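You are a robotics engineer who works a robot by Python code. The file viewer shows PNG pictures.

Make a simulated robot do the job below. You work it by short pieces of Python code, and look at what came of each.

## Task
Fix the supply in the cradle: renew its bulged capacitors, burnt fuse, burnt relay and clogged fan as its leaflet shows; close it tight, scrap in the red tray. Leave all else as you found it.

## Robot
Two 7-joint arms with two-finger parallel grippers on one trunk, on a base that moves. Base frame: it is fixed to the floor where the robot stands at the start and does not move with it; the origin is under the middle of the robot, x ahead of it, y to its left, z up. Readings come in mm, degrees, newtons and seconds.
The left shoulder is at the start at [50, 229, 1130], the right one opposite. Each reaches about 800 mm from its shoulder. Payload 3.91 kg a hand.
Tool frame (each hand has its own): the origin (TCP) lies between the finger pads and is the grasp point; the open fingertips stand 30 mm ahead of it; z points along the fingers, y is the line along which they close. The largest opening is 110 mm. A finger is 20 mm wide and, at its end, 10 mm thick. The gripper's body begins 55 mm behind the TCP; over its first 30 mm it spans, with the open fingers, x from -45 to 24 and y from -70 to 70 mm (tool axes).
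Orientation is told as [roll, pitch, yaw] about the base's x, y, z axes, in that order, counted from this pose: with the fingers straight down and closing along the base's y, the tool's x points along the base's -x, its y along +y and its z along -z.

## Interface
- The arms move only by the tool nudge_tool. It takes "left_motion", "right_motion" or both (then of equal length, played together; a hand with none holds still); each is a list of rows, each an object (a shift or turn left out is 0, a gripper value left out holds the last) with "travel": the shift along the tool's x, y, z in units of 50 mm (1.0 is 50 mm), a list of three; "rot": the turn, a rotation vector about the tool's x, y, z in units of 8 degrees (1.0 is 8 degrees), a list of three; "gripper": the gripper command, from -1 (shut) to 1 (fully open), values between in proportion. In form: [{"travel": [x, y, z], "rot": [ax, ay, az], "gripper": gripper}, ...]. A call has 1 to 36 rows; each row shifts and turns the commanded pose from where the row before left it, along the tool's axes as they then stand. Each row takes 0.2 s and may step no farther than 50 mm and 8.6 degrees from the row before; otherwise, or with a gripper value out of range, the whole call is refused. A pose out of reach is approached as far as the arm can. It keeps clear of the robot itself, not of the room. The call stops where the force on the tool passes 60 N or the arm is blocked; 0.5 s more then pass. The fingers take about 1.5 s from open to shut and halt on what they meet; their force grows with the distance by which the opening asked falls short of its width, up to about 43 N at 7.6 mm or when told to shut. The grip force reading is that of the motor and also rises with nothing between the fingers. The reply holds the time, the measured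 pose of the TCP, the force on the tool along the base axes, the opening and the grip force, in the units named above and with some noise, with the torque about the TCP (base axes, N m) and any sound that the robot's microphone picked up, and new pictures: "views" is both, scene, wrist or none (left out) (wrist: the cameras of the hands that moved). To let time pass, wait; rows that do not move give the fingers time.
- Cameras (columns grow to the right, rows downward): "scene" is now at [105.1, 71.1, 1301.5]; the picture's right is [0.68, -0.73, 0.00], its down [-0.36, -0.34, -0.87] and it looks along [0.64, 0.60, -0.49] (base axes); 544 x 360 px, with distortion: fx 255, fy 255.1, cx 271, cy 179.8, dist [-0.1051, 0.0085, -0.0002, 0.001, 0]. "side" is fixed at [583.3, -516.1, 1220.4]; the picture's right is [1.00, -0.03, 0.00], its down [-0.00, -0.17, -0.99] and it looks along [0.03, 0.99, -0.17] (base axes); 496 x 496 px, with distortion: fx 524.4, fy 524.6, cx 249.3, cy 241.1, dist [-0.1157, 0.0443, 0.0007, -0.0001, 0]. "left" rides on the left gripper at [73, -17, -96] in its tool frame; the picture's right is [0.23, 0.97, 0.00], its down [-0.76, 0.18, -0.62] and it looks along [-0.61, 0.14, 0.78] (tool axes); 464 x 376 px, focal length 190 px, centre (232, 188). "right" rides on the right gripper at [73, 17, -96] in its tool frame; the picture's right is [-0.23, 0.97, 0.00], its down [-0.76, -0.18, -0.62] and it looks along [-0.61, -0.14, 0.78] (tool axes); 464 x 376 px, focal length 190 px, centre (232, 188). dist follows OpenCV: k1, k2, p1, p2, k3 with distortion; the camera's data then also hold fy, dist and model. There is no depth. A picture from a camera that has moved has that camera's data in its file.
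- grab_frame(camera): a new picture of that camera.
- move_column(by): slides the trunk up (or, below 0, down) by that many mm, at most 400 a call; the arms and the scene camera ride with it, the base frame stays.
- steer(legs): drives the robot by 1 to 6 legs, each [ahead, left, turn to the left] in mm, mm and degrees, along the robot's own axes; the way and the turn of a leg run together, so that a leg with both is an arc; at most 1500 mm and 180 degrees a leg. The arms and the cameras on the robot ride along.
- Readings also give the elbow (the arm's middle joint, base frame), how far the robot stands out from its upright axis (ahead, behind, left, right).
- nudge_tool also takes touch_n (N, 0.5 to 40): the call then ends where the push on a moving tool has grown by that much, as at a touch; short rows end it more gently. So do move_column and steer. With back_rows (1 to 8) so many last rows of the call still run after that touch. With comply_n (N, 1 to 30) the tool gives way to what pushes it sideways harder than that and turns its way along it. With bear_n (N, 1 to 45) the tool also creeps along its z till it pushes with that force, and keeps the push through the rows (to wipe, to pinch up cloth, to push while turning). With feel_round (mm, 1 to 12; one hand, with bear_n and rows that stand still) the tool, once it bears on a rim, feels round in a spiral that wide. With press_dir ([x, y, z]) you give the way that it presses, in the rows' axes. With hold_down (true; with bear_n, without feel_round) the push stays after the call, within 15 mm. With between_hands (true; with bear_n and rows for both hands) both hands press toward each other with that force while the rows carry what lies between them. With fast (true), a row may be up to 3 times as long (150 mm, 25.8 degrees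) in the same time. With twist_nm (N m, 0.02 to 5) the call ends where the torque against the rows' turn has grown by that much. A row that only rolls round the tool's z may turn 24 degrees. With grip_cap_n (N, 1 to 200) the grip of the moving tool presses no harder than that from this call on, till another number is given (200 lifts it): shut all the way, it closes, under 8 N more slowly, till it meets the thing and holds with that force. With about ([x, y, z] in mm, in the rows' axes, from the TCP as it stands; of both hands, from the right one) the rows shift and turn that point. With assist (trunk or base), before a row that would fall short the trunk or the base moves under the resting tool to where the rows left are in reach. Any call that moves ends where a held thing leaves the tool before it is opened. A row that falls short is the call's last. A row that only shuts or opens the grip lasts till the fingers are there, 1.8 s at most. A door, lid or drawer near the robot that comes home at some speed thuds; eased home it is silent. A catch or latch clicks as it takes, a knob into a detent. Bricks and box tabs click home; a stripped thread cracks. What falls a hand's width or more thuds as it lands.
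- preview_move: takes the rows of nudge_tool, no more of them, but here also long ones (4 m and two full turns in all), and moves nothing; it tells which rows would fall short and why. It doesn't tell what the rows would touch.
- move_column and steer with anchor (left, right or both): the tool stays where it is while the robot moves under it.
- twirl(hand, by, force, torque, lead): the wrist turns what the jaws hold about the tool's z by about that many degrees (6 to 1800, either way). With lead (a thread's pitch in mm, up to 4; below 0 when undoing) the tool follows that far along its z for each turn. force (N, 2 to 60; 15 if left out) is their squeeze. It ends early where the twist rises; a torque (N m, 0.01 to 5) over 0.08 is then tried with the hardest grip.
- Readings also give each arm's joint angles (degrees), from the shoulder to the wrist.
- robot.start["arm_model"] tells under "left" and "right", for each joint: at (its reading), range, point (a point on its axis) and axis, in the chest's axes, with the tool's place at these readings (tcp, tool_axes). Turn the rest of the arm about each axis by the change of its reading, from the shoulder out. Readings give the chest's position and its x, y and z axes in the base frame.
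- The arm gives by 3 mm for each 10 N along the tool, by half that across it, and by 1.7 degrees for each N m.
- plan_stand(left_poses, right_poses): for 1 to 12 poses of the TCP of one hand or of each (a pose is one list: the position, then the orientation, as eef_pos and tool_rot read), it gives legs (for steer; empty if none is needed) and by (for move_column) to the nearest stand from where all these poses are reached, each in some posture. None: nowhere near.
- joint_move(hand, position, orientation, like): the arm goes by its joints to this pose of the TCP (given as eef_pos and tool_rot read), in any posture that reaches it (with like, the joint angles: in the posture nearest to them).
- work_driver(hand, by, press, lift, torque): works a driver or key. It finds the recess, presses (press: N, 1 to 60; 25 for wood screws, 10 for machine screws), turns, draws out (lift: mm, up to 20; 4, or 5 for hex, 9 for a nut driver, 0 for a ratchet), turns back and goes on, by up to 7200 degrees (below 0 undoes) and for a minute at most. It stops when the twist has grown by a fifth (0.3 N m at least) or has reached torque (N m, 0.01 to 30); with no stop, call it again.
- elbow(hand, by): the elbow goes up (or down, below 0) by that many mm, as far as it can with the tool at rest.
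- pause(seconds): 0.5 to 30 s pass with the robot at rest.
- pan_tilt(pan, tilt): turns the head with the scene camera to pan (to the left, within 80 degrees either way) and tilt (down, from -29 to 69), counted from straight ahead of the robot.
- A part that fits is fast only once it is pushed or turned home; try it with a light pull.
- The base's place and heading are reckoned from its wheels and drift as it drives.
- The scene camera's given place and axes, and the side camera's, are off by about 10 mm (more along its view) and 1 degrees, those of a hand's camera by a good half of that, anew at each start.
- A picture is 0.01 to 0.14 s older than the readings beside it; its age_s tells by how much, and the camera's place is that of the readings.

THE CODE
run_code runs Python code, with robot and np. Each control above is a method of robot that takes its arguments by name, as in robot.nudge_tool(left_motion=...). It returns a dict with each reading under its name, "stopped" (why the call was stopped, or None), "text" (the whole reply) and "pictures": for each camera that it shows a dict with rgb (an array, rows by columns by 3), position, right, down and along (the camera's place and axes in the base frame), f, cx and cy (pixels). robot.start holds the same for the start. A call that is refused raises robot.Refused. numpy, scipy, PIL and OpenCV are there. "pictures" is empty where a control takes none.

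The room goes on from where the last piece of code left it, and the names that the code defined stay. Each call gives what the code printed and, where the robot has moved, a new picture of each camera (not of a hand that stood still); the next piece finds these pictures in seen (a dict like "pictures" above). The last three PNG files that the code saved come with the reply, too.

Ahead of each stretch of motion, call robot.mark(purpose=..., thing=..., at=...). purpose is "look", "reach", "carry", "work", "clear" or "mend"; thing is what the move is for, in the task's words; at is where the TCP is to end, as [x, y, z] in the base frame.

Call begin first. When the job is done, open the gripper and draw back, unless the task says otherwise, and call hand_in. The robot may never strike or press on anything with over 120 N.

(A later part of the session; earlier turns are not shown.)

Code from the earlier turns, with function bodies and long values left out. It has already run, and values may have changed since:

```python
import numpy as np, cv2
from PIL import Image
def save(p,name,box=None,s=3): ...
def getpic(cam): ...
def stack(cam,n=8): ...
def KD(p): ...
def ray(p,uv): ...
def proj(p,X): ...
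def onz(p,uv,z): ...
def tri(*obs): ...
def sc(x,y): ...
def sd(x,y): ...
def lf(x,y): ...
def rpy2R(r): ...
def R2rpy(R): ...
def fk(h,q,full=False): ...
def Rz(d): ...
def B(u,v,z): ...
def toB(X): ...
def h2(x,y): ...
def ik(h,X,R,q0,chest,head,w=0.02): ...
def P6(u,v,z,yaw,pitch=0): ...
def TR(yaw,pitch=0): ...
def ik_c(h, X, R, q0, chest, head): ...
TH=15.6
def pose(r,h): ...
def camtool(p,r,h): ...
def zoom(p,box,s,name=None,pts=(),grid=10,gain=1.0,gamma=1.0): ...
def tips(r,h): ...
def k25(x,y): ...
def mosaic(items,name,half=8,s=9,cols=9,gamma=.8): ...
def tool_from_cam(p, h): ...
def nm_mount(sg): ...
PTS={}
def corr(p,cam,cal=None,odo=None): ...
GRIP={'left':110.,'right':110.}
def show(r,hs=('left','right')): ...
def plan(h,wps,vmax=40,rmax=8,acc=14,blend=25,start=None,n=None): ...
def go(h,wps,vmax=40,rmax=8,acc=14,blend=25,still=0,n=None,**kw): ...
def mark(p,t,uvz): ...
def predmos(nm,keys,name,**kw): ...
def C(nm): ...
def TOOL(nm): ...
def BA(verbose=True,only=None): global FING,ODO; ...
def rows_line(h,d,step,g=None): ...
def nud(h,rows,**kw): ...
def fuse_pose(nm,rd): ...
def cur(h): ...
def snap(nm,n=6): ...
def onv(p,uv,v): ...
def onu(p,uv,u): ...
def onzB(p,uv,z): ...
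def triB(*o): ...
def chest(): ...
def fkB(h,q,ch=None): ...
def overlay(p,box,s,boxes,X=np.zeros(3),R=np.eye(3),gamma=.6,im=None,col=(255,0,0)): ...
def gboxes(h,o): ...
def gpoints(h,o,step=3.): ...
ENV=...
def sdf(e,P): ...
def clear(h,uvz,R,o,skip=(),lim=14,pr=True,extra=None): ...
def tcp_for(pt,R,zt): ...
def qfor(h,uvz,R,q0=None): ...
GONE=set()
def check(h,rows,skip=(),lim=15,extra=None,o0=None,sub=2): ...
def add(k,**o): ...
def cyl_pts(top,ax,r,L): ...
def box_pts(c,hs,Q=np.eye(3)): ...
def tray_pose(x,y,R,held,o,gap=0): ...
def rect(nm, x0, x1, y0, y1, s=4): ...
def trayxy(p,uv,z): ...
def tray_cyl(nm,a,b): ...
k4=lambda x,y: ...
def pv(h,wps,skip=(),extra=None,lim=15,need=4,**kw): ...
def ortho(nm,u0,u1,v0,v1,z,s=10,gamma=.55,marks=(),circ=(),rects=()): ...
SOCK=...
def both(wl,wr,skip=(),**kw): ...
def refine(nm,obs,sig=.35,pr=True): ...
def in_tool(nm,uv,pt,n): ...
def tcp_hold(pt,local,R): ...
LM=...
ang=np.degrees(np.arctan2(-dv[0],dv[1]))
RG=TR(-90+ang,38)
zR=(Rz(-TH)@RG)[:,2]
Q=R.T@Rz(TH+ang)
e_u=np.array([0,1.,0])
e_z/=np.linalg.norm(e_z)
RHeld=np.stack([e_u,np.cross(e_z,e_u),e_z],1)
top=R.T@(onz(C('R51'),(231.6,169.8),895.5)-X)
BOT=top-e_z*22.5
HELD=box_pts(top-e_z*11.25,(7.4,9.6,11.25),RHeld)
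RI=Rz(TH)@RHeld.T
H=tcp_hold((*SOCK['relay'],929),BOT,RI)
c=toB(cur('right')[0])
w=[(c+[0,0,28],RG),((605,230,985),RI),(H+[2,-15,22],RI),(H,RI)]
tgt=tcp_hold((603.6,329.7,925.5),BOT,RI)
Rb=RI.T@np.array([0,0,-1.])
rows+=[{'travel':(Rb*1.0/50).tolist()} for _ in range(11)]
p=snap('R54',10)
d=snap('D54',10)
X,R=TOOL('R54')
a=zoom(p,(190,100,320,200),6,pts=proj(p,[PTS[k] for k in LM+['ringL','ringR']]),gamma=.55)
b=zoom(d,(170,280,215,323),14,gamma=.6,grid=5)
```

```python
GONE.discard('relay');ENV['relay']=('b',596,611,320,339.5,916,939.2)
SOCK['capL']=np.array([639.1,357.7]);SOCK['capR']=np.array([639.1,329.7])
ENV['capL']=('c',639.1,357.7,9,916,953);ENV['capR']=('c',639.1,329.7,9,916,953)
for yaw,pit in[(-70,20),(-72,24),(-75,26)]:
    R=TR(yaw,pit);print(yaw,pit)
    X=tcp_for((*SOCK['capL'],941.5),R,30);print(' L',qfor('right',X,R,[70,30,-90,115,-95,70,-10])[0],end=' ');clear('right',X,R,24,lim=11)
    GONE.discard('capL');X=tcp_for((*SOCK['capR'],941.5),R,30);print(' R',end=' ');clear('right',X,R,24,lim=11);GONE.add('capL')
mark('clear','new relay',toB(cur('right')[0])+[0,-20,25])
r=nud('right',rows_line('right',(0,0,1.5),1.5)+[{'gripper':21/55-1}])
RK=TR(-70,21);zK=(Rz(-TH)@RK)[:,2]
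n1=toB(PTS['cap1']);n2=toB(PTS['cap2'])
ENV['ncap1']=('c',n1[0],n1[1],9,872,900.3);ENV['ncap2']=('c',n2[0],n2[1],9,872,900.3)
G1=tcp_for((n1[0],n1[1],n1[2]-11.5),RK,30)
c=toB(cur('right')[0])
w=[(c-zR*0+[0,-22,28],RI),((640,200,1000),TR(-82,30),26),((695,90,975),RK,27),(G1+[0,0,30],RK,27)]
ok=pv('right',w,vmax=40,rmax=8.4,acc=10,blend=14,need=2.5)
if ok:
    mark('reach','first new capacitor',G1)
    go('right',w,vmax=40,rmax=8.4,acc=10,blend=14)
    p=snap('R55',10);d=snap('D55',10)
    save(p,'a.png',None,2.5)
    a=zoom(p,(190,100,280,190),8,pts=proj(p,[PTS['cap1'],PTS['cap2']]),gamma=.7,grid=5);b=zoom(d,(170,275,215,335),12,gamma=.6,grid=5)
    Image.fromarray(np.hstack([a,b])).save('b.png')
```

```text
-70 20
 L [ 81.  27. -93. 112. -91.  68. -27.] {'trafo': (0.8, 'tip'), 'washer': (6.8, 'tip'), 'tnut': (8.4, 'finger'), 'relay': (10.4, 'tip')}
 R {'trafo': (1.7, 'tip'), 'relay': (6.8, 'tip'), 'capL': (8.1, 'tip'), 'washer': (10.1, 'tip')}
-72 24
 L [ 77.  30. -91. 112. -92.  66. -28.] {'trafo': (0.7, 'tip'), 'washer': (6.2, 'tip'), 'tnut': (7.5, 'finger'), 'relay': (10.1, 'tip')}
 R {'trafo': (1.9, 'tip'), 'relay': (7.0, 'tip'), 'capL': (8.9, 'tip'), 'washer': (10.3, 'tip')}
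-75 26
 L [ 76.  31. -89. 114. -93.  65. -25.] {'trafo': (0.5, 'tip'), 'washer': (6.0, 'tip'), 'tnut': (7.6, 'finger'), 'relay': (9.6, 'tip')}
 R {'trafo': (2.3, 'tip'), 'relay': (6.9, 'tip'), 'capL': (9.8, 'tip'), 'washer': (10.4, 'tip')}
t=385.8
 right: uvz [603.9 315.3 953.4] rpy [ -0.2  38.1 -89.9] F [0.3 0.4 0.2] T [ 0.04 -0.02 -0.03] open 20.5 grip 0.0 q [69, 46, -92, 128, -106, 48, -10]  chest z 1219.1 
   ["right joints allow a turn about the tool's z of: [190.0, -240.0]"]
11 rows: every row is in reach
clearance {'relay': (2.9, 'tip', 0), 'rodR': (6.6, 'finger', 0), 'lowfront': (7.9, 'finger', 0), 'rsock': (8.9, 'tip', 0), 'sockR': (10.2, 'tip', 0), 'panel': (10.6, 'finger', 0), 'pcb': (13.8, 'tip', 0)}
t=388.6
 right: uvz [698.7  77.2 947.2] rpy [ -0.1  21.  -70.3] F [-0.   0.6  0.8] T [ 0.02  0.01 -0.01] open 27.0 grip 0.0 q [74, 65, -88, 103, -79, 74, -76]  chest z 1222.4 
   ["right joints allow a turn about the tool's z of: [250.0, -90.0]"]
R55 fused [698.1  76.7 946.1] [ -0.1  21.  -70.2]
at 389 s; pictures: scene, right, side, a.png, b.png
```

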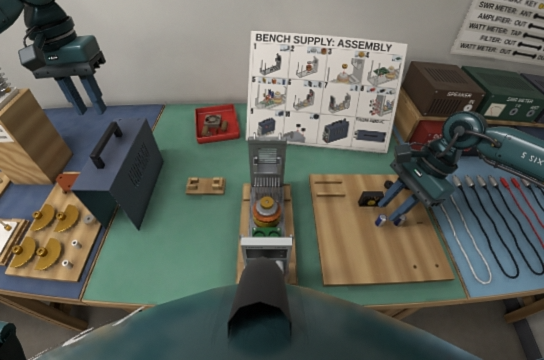

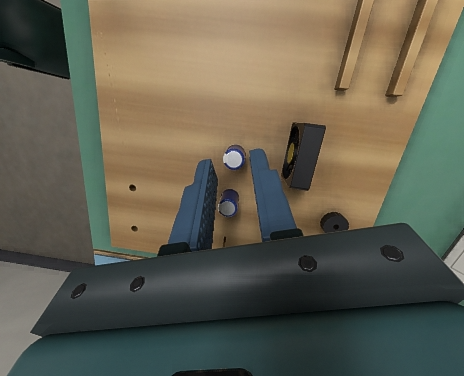

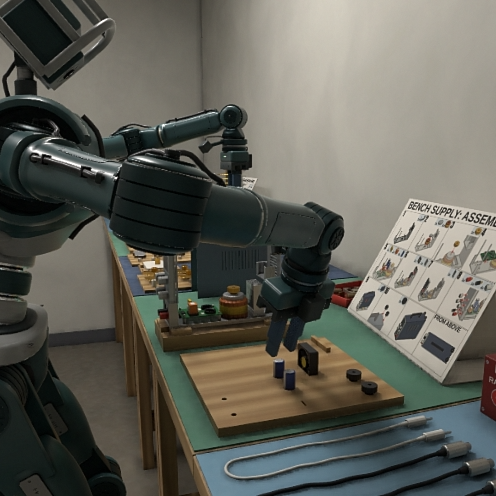

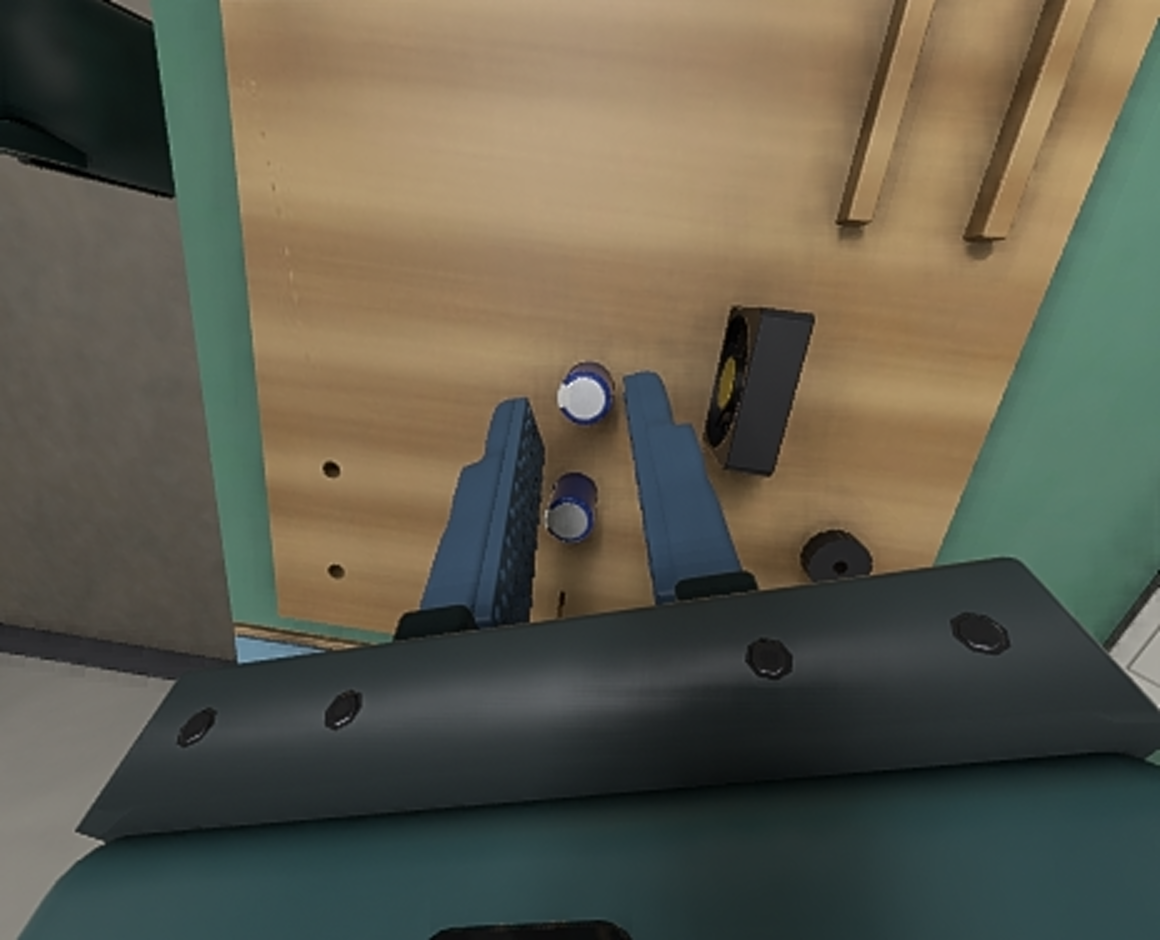

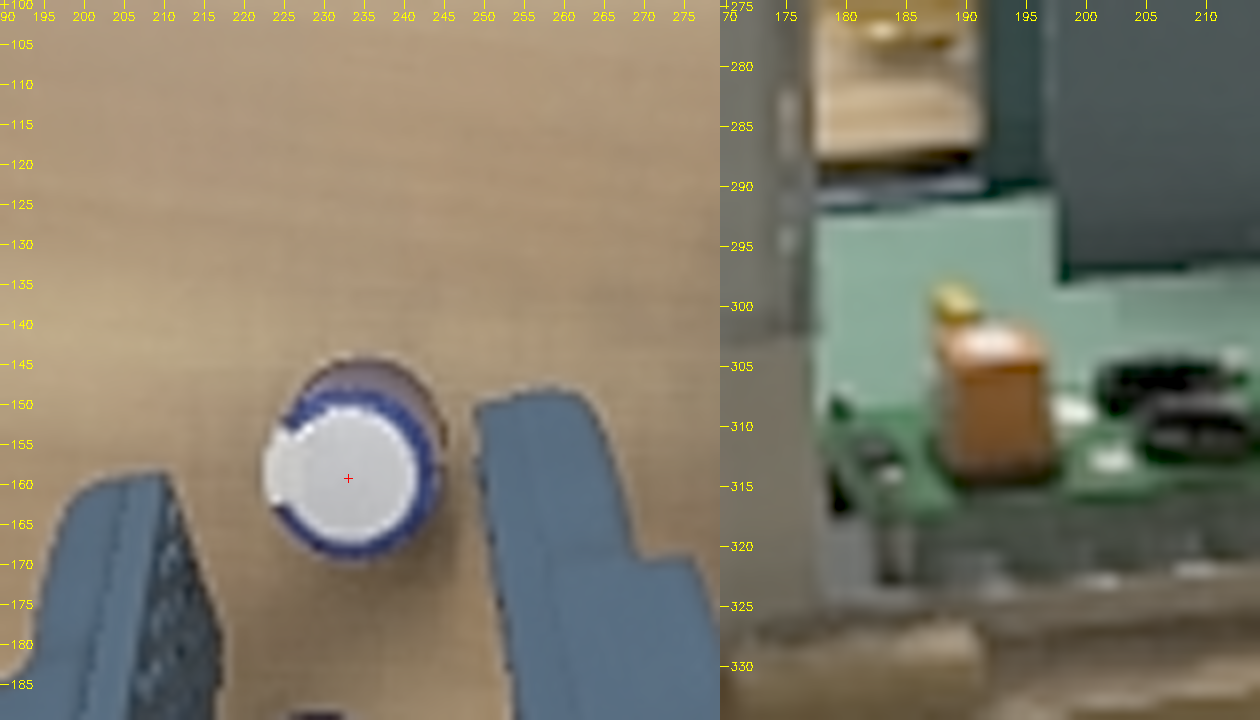

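```python
p=refine('R55',{'cap1':(233.2,158.7),'cap2':k25(570,520),'hole1':k25(331,468.5),'hole2':k25(335,571)},sig=.5)
G1=tcp_for((n1[0],n1[1],n1[2]-10.5),RK,30)
r=go('right',[(G1,RK,24)],vmax=10,acc=5,touch_n=4)
if not r['stopped']:
    r=nud('right',[{'gripper':-1},{}])
    p=snap('R56',10);a=zoom(p,(195,135,275,205),8,pts=proj(p,[PTS['cap1']]),gamma=.7,grid=5)
    X,R=TOOL('R56');RHeld=R.T@Rz(TH);print('top by map',R.T@(PTS['cap1']-X));CTOP=R.T@(PTS['cap1']-X)
    mark('carry','first new capacitor',tcp_for((*SOCK['capL'],942),RK,30))
    r=nud('right',rows_line('right',(0,0,12),3)+rows_line('right',(0,0,21),7),touch_n=25)
    p=snap('R57',10);d=snap('D57',10);b=zoom(p,(195,120,275,190),8,gamma=.7,grid=5)
    Image.fromarray(np.hstack([a,b])).save('a.png')
    zoom(d,(255,325,310,385),14,'b.png',gamma=.6,grid=5)
```

```text
R55 refined [698.07  76.34 945.58] [ -0.05  20.98 -70.18] res [-0.1  0.3 -0.5  0.1  0.2 -0.   0.5 -0.3]
t=390.1
 right: uvz [698.2  81.  917.9] rpy [ -0.   21.  -70.3] F [ 0.3 -0.6  0.1] T [-0.02  0.01 -0.05] open 24.7 grip 0.1 q [71, 63, -88, 102, -81, 70, -76]  chest z 1222.4 
   ["right joints allow a turn about the tool's z of: [250.0, -90.0]"]
t=390.9
 right: uvz [698.3  81.1 917.9] rpy [  0.   21.  -69.8] F [-0.7  0.7 -0.1] T [-0.01 -0.02 -0.01] open 16.0 grip 43.0 q [71, 63, -88, 102, -81, 70, -77]  chest z 1222.4 
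   ["right joints allow a turn about the tool's z of: [250.0, -90.0]"]
R56 fused [697.5  80.2 917.8] [ -0.   21.  -69.8]
top by map [ 2.2  -0.92 19.58]
t=392.9
 right: uvz [696.1  78.9 950.7] rpy [  0.1  21.  -69.8] F [0.5 0.4 0.5] T [0.   0.   0.02] open 16.0 grip 43.1 q [73, 65, -86, 104, -79, 74, -75]  chest z 1222.4 
   ["right joints allow a turn about the tool's z of: [250.0, -90.0]"]
R57 fused [695.4  78.8 950.3] [  0.1  21.  -69.7]
at 393 s; pictures: scene, right, side, a.png, b.png
```

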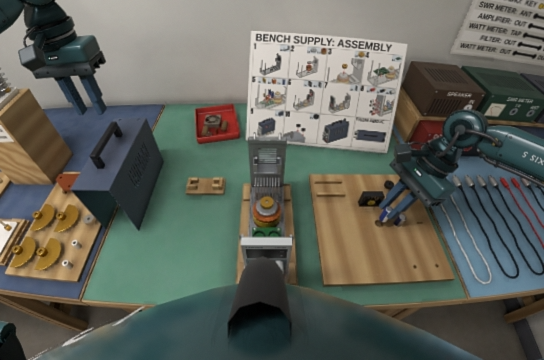

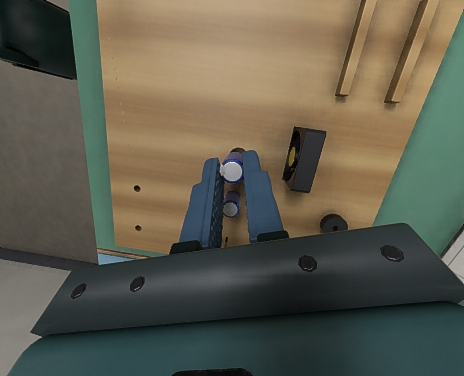

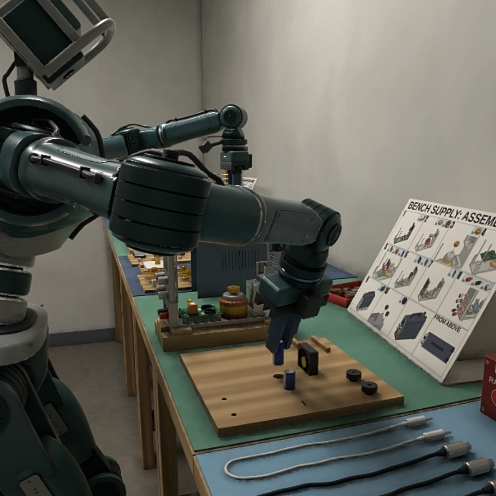

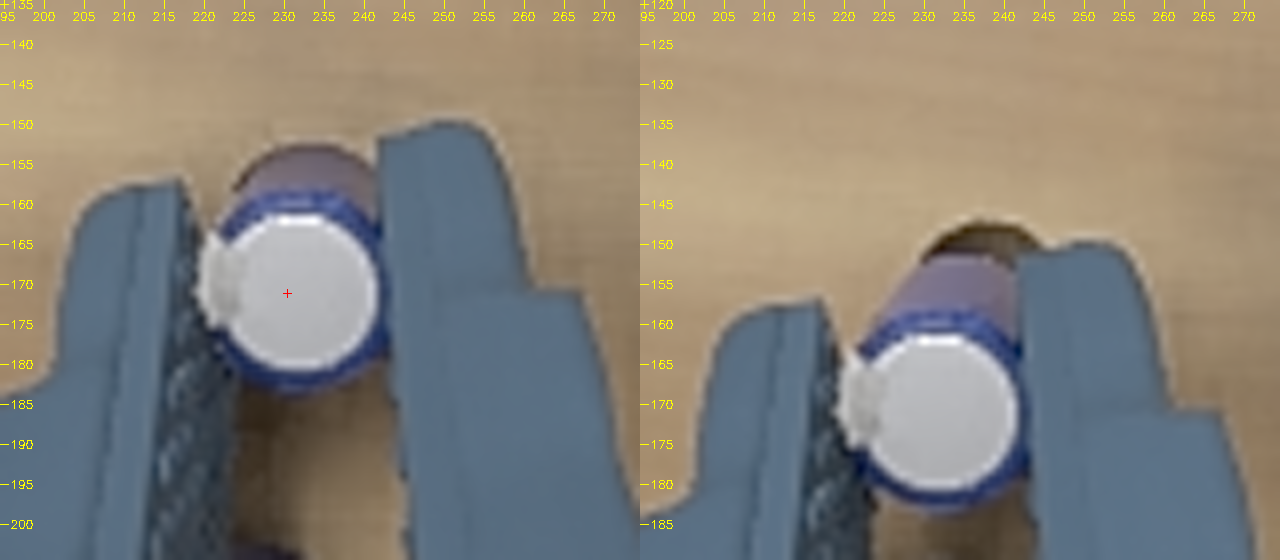

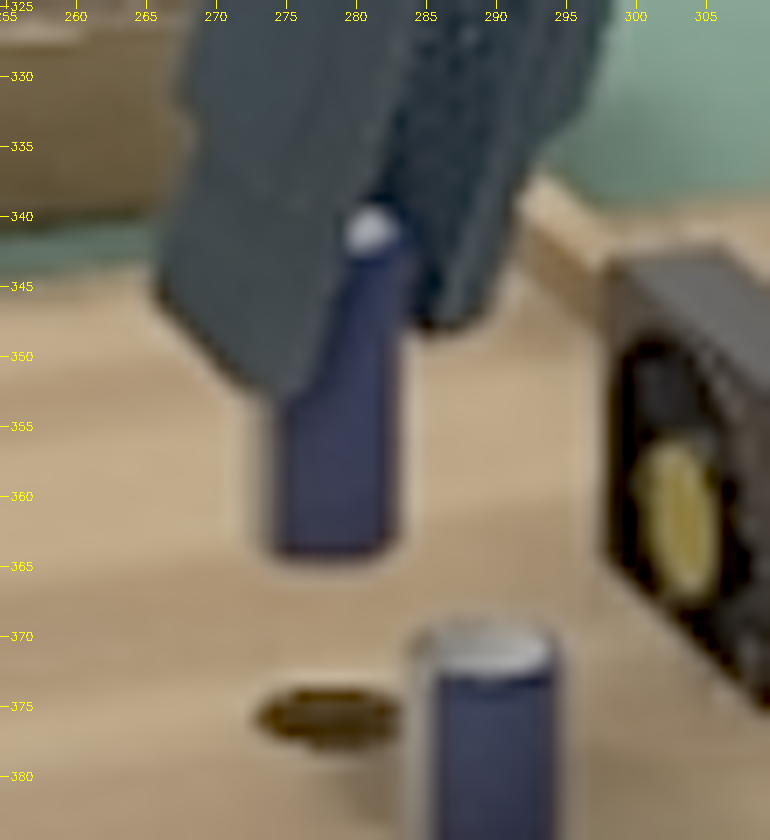

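```python
up=RHeld[:,2]
CTOP=in_tool('R57',(232,171),CTOP,up);CBOT=CTOP-up*36;print(CTOP,CBOT)
HELD=cyl_pts(CTOP,-up,8.9,36)
GONE.add('ncap1');GRIP['right']=0
RI=Rz(TH)@RHeld.T
H=tcp_hold((*SOCK['capL'],930),CBOT,RI);print(H,R2rpy(Rz(-TH)@RI))
c=toB(cur('right')[0])
w=[(c+[-6,25,35],RI),((650,240,1015),RI),(H+[0,-15,24],RI),(H,RI)]
if pv('right',w,extra=HELD,vmax=36,acc=8,blend=14):
    go('right',w,vmax=36,acc=8,blend=14)
    p=snap('R58',12);d=snap('D58',12)
    save(p,'a.png',None,2.5)
    zoom(p,(150,110,320,230),7,'b.png',pts=proj(p,[PTS[k] for k in LM+['pinFR','smd4','ringR','tnut']]+[B(603.5,357.9,937.3),B(603.5,329.7,939)]),gamma=.55)
```

```text
[ 2.11  0.2  19.54] [-10.77   0.21  53.16]
[642.01 349.23 983.5 ] [ -0.01  20.96 -69.76]
13 rows: every row is in reach
clearance {'sockL': (7.3, 'held', 12), 'sockR': (10.8, 'held', 12), 'rodR': (12.8, 'body', 11), 'pcb': (13.0, 'held', 12), 'panel': (13.7, 'body', 11), 'trafo': (13.9, 'tip', 12), 'washer': (14.2, 'tip', 12)}
t=395.9
 right: uvz [644.1 349.7 980.8] rpy [ -0.1  21.  -69.7] F [-0.2 -0.2 -0.5] T [0.   0.   0.02] open 16.0 grip 43.3 q [79, 27, -88, 112, -91, 72, -28]  chest z 1212.8 
   ["right joints allow a turn about the tool's z of: [200.0, -140.0]"]
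R58 fused [643.4 350.6 980.4] [ -0.   21.  -69.7]
at 396 s; pictures: scene, right, side, a.png, b.png
```

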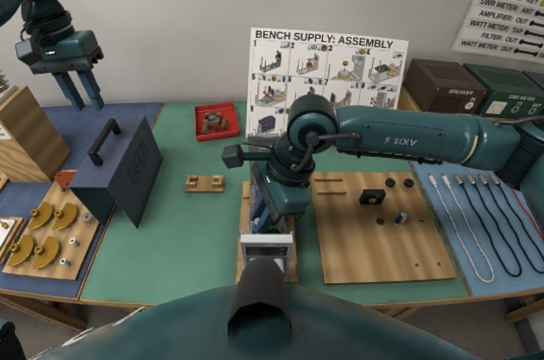

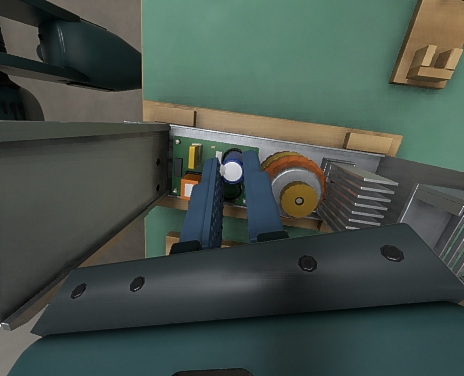

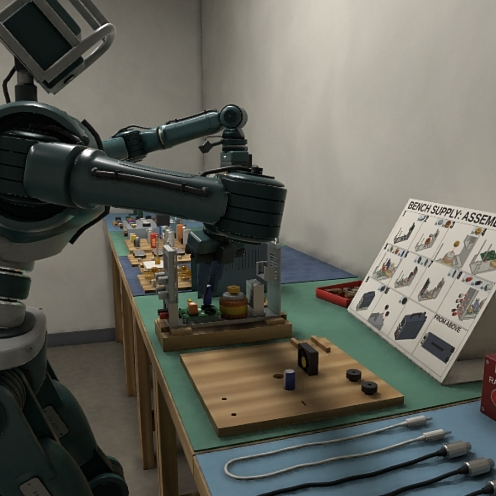

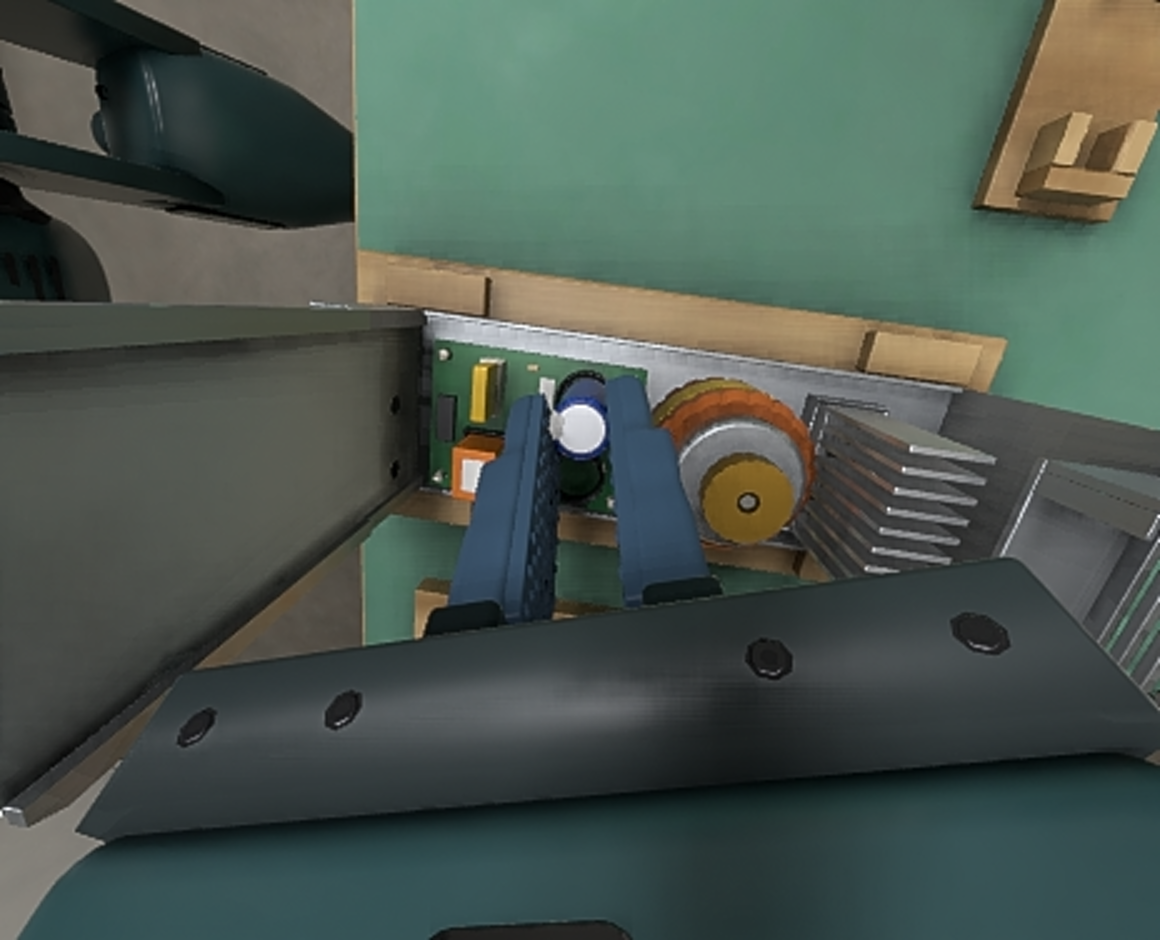

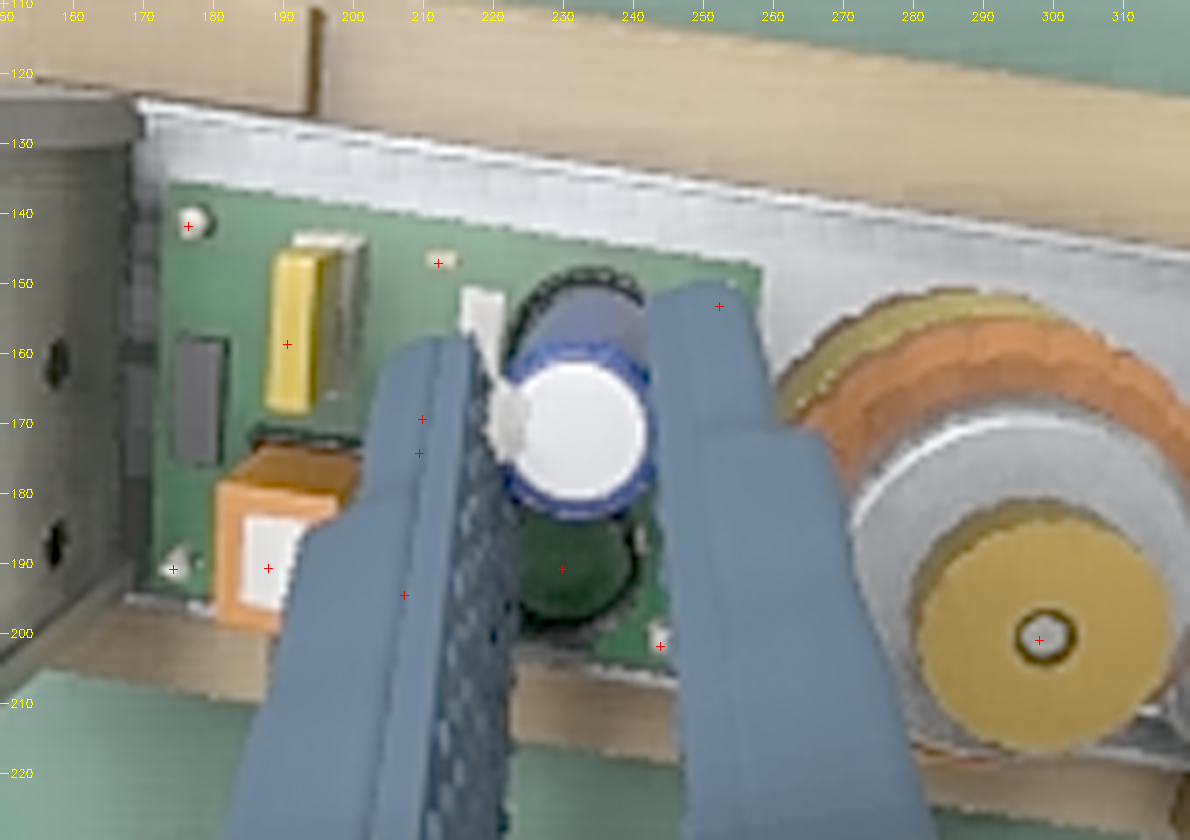

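```python
p=refine('R58',{'smd1':(212.6,146.6),'pinFL':(176.8,141.3),'pinFR':(174.4,190.7),'pinRR':(244,201.2),'tnut':(298.8,200.5)})
X,R=TOOL('R58');b=toB(X+R@CBOT);print('bottom',b)
def seat(sock,local,z1,depth,touch=5):
    tgt=tcp_hold((*sock,z1),local,RI)
    rows,_=plan('right',[(tgt,RI)],vmax=2.5,acc=1.5)
    Rb=RI.T@np.array([0,0,-1.])
    rows+=[{'travel':(Rb*1.0/50).tolist()} for _ in range(depth)]
    return nud('right',rows,touch_n=touch)
mark('work','first new capacitor',tcp_hold((*SOCK['capL'],916.3),CBOT,RI))
r=seat(SOCK['capL'],CBOT,925,12)
p=snap('R59',10);d=snap('D59',10)
X,R=TOOL('R59');print('bottom',toB(X+R@CBOT))
a=zoom(p,(160,120,290,220),6,pts=proj(p,[PTS[k] for k in LM+['pinFR','ringR']]),gamma=.55)
b=zoom(d,(180,280,225,323),14,gamma=.6,grid=5)
Image.fromarray(np.hstack([a,b[:600]])).save('a.png')
```

```text
R58 refined [643.17 350.13 980.29] [ -0.02  21.01 -69.69] res [-0.2  0.1 -0.1 -0.   0.2 -0.3  0.3  0.3 -0.2  0. ]
bottom [640.23 358.64 926.81]
t=399.0
 right: uvz [642.2 349.  971.8] rpy [ -0.3  20.9 -70.2] F [-3.2  1.2  1.1] T [ 0.08  0.03 -0.03] open 16.0 grip 42.9 q [78, 27, -89, 111, -92, 71, -28]  chest z 1212.8 
   ["right joints allow a turn about the tool's z of: [200.0, -140.0]", 'heard: snap']
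R59 fused [642.1 348.9 971. ] [ -0.3  20.9 -70.1]
bottom [638.99 357.25 917.49]
at 399 s; pictures: scene, right, side, a.png
```

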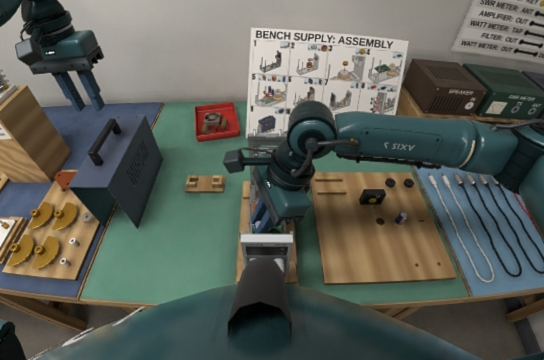

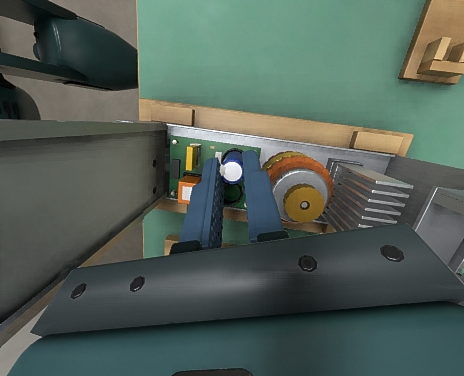

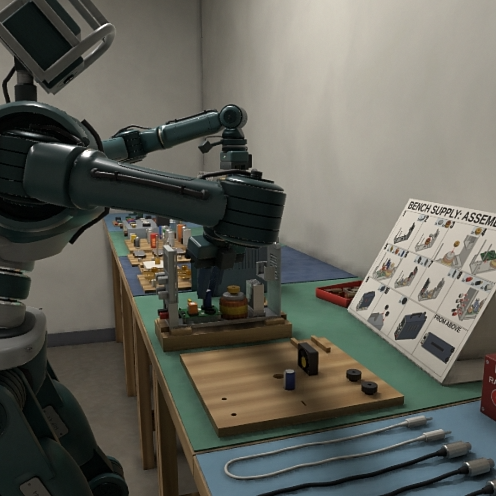

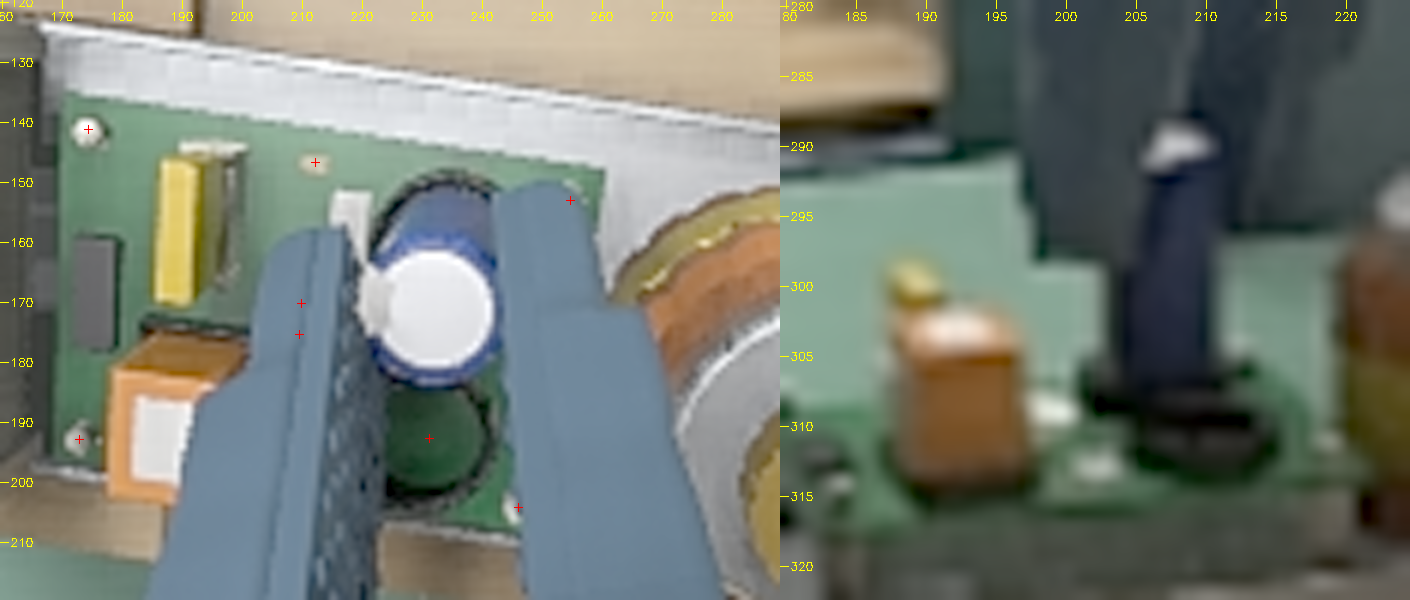

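```python
r=nud('right',rows_line('right',(-.5,.2,-4),1),touch_n=8)
p=snap('R60',10);d=snap('D60',10)
X,R=TOOL('R60');print('bottom',toB(X+R@CBOT))
a=zoom(p,(160,120,290,220),6,pts=proj(p,[PTS[k] for k in LM+['pinFR','ringR']]),gamma=.55)
b=zoom(d,(180,280,225,323),14,gamma=.6,grid=5)
Image.fromarray(np.hstack([a,b[:600]])).save('a.png')
```

```text
t=400.1
 right: uvz [641.5 350.1 970.7] rpy [  0.   21.1 -70.1] F [-1.1 -1.3  7.2] T [ 0.03 -0.09 -0.03] open 16.0 grip 43.1 q [78, 28, -90, 112, -92, 70, -28]  chest z 1217.3 
   ["right joints allow a turn about the tool's z of: [200.0, -140.0]"]
R60 fused [641.  349.5 970.3] [  0.1  21.1 -70. ]
bottom [638.16 358.09 916.87]
at 400 s; pictures: scene, side, a.png
```

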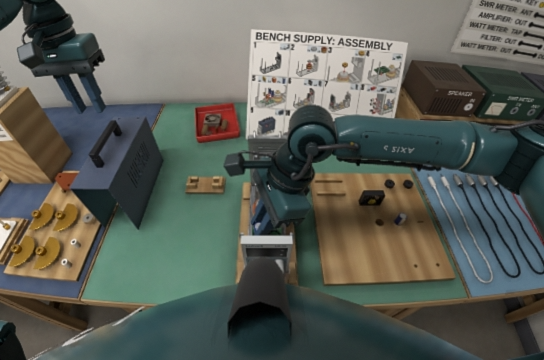

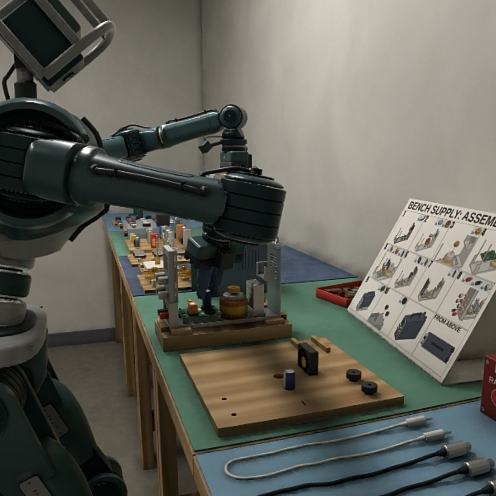

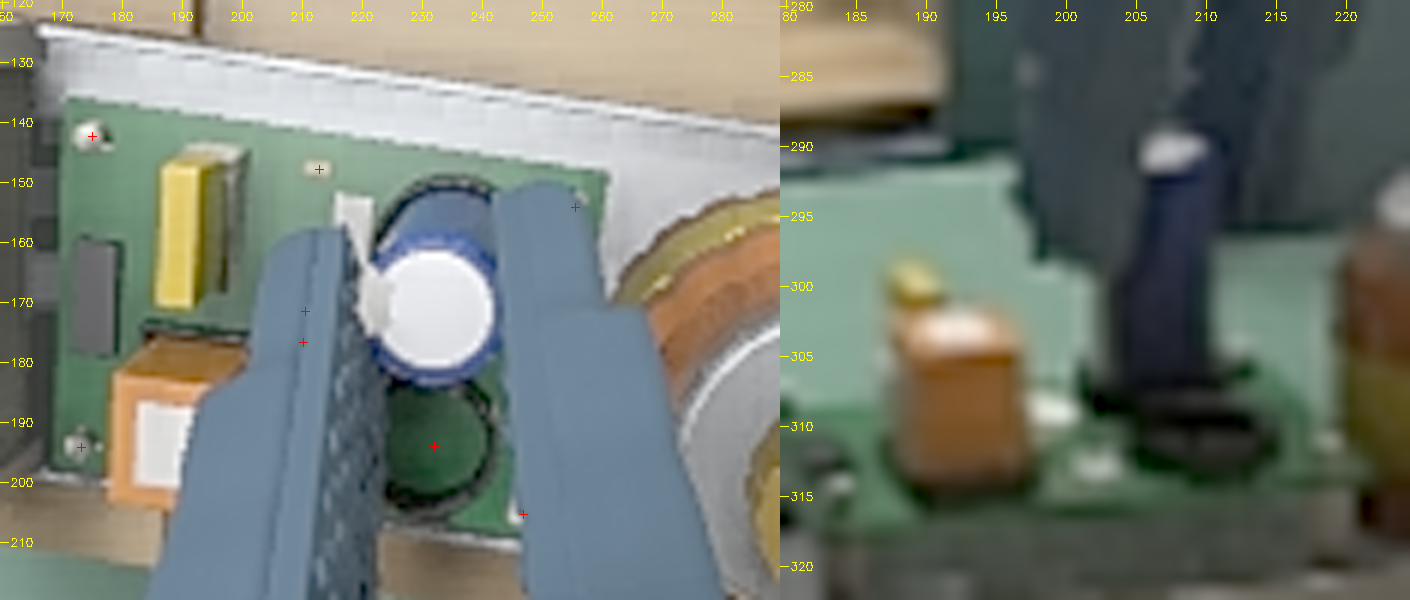

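```python
mark('clear','first new capacitor',toB(cur('right')[0])+[0,-5,30])
r=nud('right',rows_line('right',(0,0,2.4),2.4)+[{'gripper':22/55-1}])
p=snap('R61',4)
GONE.discard('capL');ENV['capL']=('c',638.8,357.7,9,916,953)
G2=tcp_for((n2[0],n2[1],n2[2]-10.5),RK,30)
c=toB(cur('right')[0])
w=[(c+[0,-2,28],RK),((650,250,1010),RK,24),((695,50,975),RK,26),(G2+[0,0,28],RK,26)]
ok=pv('right',w,vmax=40,rmax=8.4,acc=10,blend=12,need=1.9)
if ok:
    mark('reach','second new capacitor',G2)
    go('right',w,vmax=40,rmax=8.4,acc=10,blend=12)
    p=snap('R62',10);d=snap('D62',10)
    a=zoom(p,(190,110,280,200),8,pts=proj(p,[PTS['cap2']]),gamma=.7,grid=5);b=zoom(d,(175,275,225,335),12,gamma=.6,grid=5)
    Image.fromarray(np.hstack([a,b])).save('b.png')
```

```text
t=400.9
 right: uvz [642.  348.8 968.4] rpy [ -0.2  20.6 -70.2] F [-0.3  0.4 -1.1] T [-0.   -0.01 -0.02] open 22.3 grip 0.0 q [78, 27, -90, 111, -93, 70, -27]  chest z 1217.1 
   ["right joints allow a turn about the tool's z of: [200.0, -140.0]"]
R61 fused [641.8 348.7 968.4] [ -0.2  20.6 -70.1]
13 rows: every row is in reach
clearance {'capL': (1.8, 'tip', 0), 'trafo': (7.4, 'tip', 0), 'washer': (10.2, 'tip', 0), 'rodR': (12.2, 'body', 2), 'relay': (12.6, 'tip', 0), 'panel': (13.4, 'body', 0), 'tnut': (14.0, 'finger', 0)}
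at 401 s; pictures: scene, right, side
```

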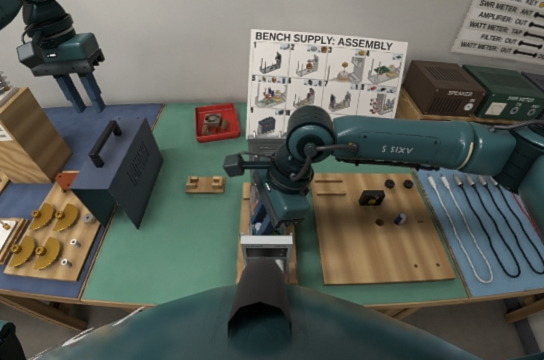

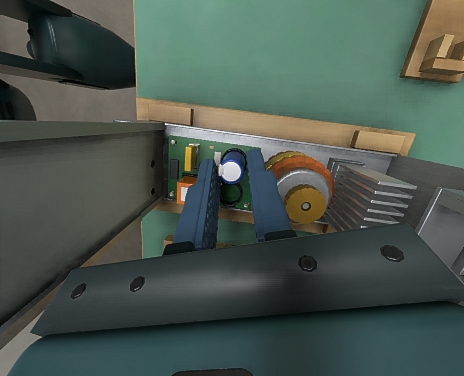

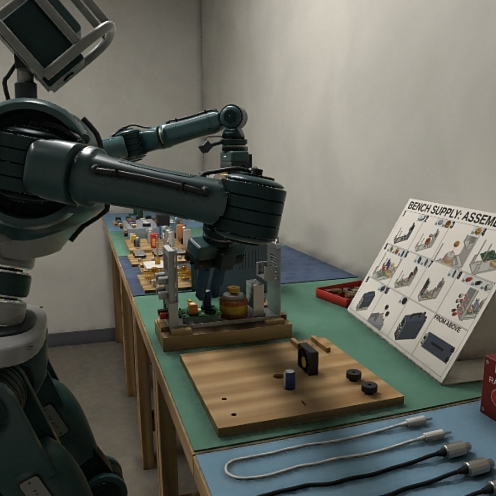

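```python
w=[(c+[-.6,-2,30],RK),((650,250,1010),RK,24),((695,50,975),RK,26),(G2+[0,0,28],RK,26)]
mark('reach','second new capacitor',G2)
go('right',w,vmax=40,rmax=8.4,acc=9,blend=12)
p=snap('R62',10);d=snap('D62',10)
a=zoom(p,(190,110,280,200),8,pts=proj(p,[PTS['cap2']]),gamma=.7,grid=5);b=zoom(d,(175,275,225,335),12,gamma=.6,grid=5)
Image.fromarray(np.hstack([a,b])).save('b.png')
```

```text
t=403.8
 right: uvz [698.2  33.6 944. ] rpy [  0.1  21.6 -70.1] F [0.  0.4 0.2] T [-0.03  0.02 -0.01] open 25.2 grip 0.0 q [74, 69, -87, 100, -76, 76, -83]  chest z 1215.1 
   ["right joints allow a turn about the tool's z of: [250.0, -90.0]"]
R62 fused [698.   32.3 943.6] [  0.1  21.5 -70.1]
at 404 s; pictures: scene, right, side, b.png
```

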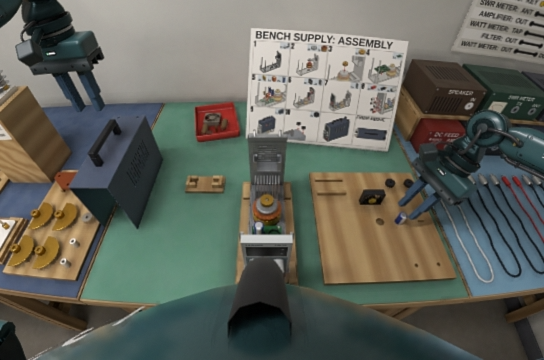

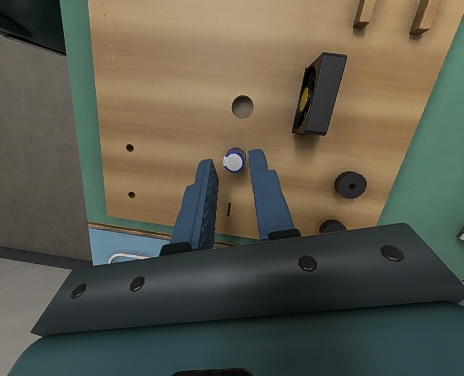

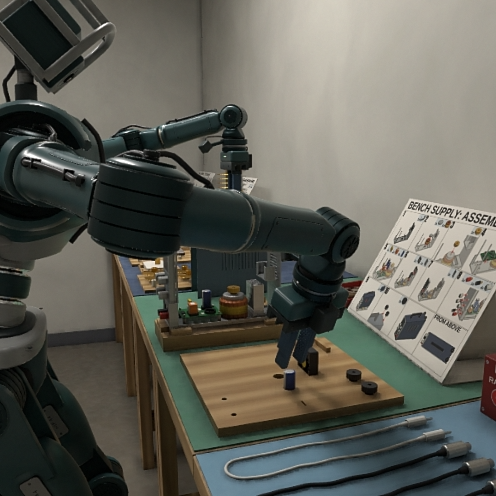

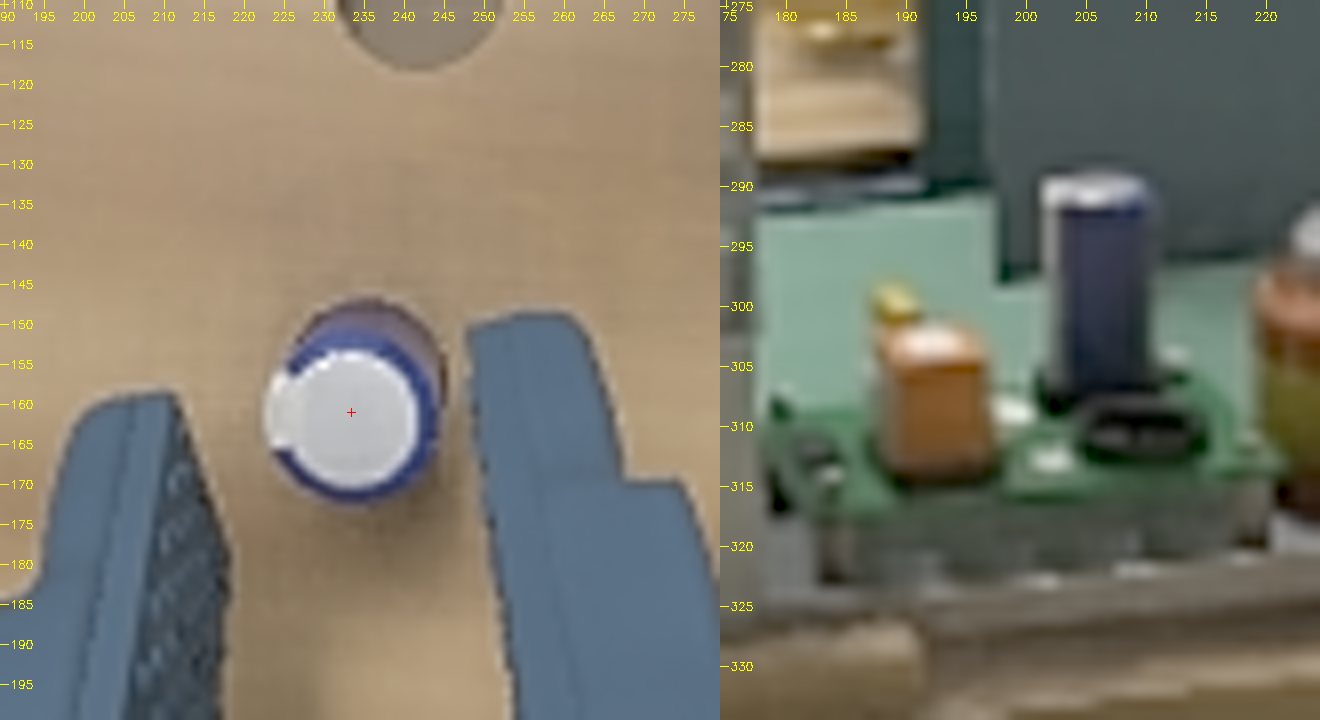

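```python
p=refine('R62',{'cap2':(233.4,161.9),'hole1':(129.5,147.7),'hole2':(131.3,194.8)},sig=.5)
r=go('right',[(G2,RK,24)],vmax=10,acc=5,touch_n=4)
if not r['stopped']:
    r=nud('right',[{'gripper':-1},{}])
    p=snap('R63',8);a=zoom(p,(195,135,275,205),8,pts=proj(p,[PTS['cap2']]),gamma=.7,grid=5)
    X,R=TOOL('R63');RHeld=R.T@Rz(TH);CTOP=R.T@(PTS['cap2']-X);print('top by map',CTOP);up=RHeld[:,2]
    CTOP[1]=0.2;CBOT=CTOP-up*36;HELD=cyl_pts(CTOP,-up,8.9,36);GONE.add('ncap2');GRIP['right']=0;RI=Rz(TH)@RHeld.T
    H=tcp_hold((*SOCK['capR'],932),CBOT,RI)
    mark('carry','second new capacitor',H-[0,0,15])
    r=nud('right',rows_line('right',(0,0,12),3)+rows_line('right',(0,0,7),7),touch_n=25)
    c=toB(cur('right')[0])
    w=[(c+[-4,15,45],RI),((650,220,1015),RI),(H+[0,-18,22],RI),(H,RI)]
    if not r['stopped'] and pv('right',w,extra=HELD,vmax=36,acc=8,blend=14):
        go('right',w,vmax=36,acc=8,blend=14)
        p=snap('R64',12);d=snap('D64',12)
        Image.fromarray(a).save('a.png')
        zoom(p,(150,90,320,210),7,'b.png',pts=proj(p,[PTS[k] for k in LM+['pinFR','smd4','ringR','tnut']]+[B(603.5,357.9,937.3),B(603.5,329.7,939)]),gamma=.55)
```

```text
R62 refined [697.9   32.97 943.38] [  0.18  21.54 -70.09] res [-0.1  0.2 -0.  -0.4  0.1 -0.3]
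t=405.2
 right: uvz [696.5  33.6 920.2] rpy [ -0.2  21.  -69.8] F [-0.2 -0.5 -0.5] T [ 0.05 -0.01  0.  ] open 25.2 grip 0.1 q [71, 68, -88, 99, -78, 73, -85]  chest z 1215.2 
   ["right joints allow a turn about the tool's z of: [250.0, -80.0]"]
t=406.0
 right: uvz [696.8  33.7 920.1] rpy [ -0.1  20.8 -70. ] F [ 1.3  0.4 -0.2] T [ 0.01 -0.04 -0.05] open 16.3 grip 42.6 q [71, 68, -88, 99, -78, 73, -84]  chest z 1215.2 
   ["right joints allow a turn about the tool's z of: [250.0, -80.0]"]
R63 fused [696.9  32.8 919.3] [ -0.1  20.7 -69.9]
top by map [ 3.4   0.83 21.66]
t=407.5
 right: uvz [697.2  33.3 937. ] rpy [ -0.2  20.7 -70. ] F [ 0.2  1.4 -1.1] T [-0.   -0.04  0.04] open 16.3 grip 42.6 q [73, 69, -86, 100, -78, 75, -83]  chest z 1215.2 
   ["right joints allow a turn about the tool's z of: [250.0, -90.0]"]
13 rows: every row is in reach
clearance {'sockR': (9.3, 'held', 12), 'capL': (10.1, 'held', 12), 'sockL': (12.2, 'held', 12), 'rodR': (12.4, 'body', 12), 'pcb': (15.0, 'held', 12)}
t=410.6
 right: uvz [641.  320.1 986.5] rpy [ -0.3  20.5 -70. ] F [ 0.6 -0.2  0.3] T [ 0.01 -0.01  0.03] open 16.2 grip 42.9 q [79, 33, -88, 115, -90, 73, -30]  chest z 1217.2 
   ["right joints allow a turn about the tool's z of: [200.0, -140.0]"]
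R64 fused [641.5 320.  986.9] [ -0.3  20.5 -69.9]
at 411 s; pictures: scene, right, side, a.png, b.png
```

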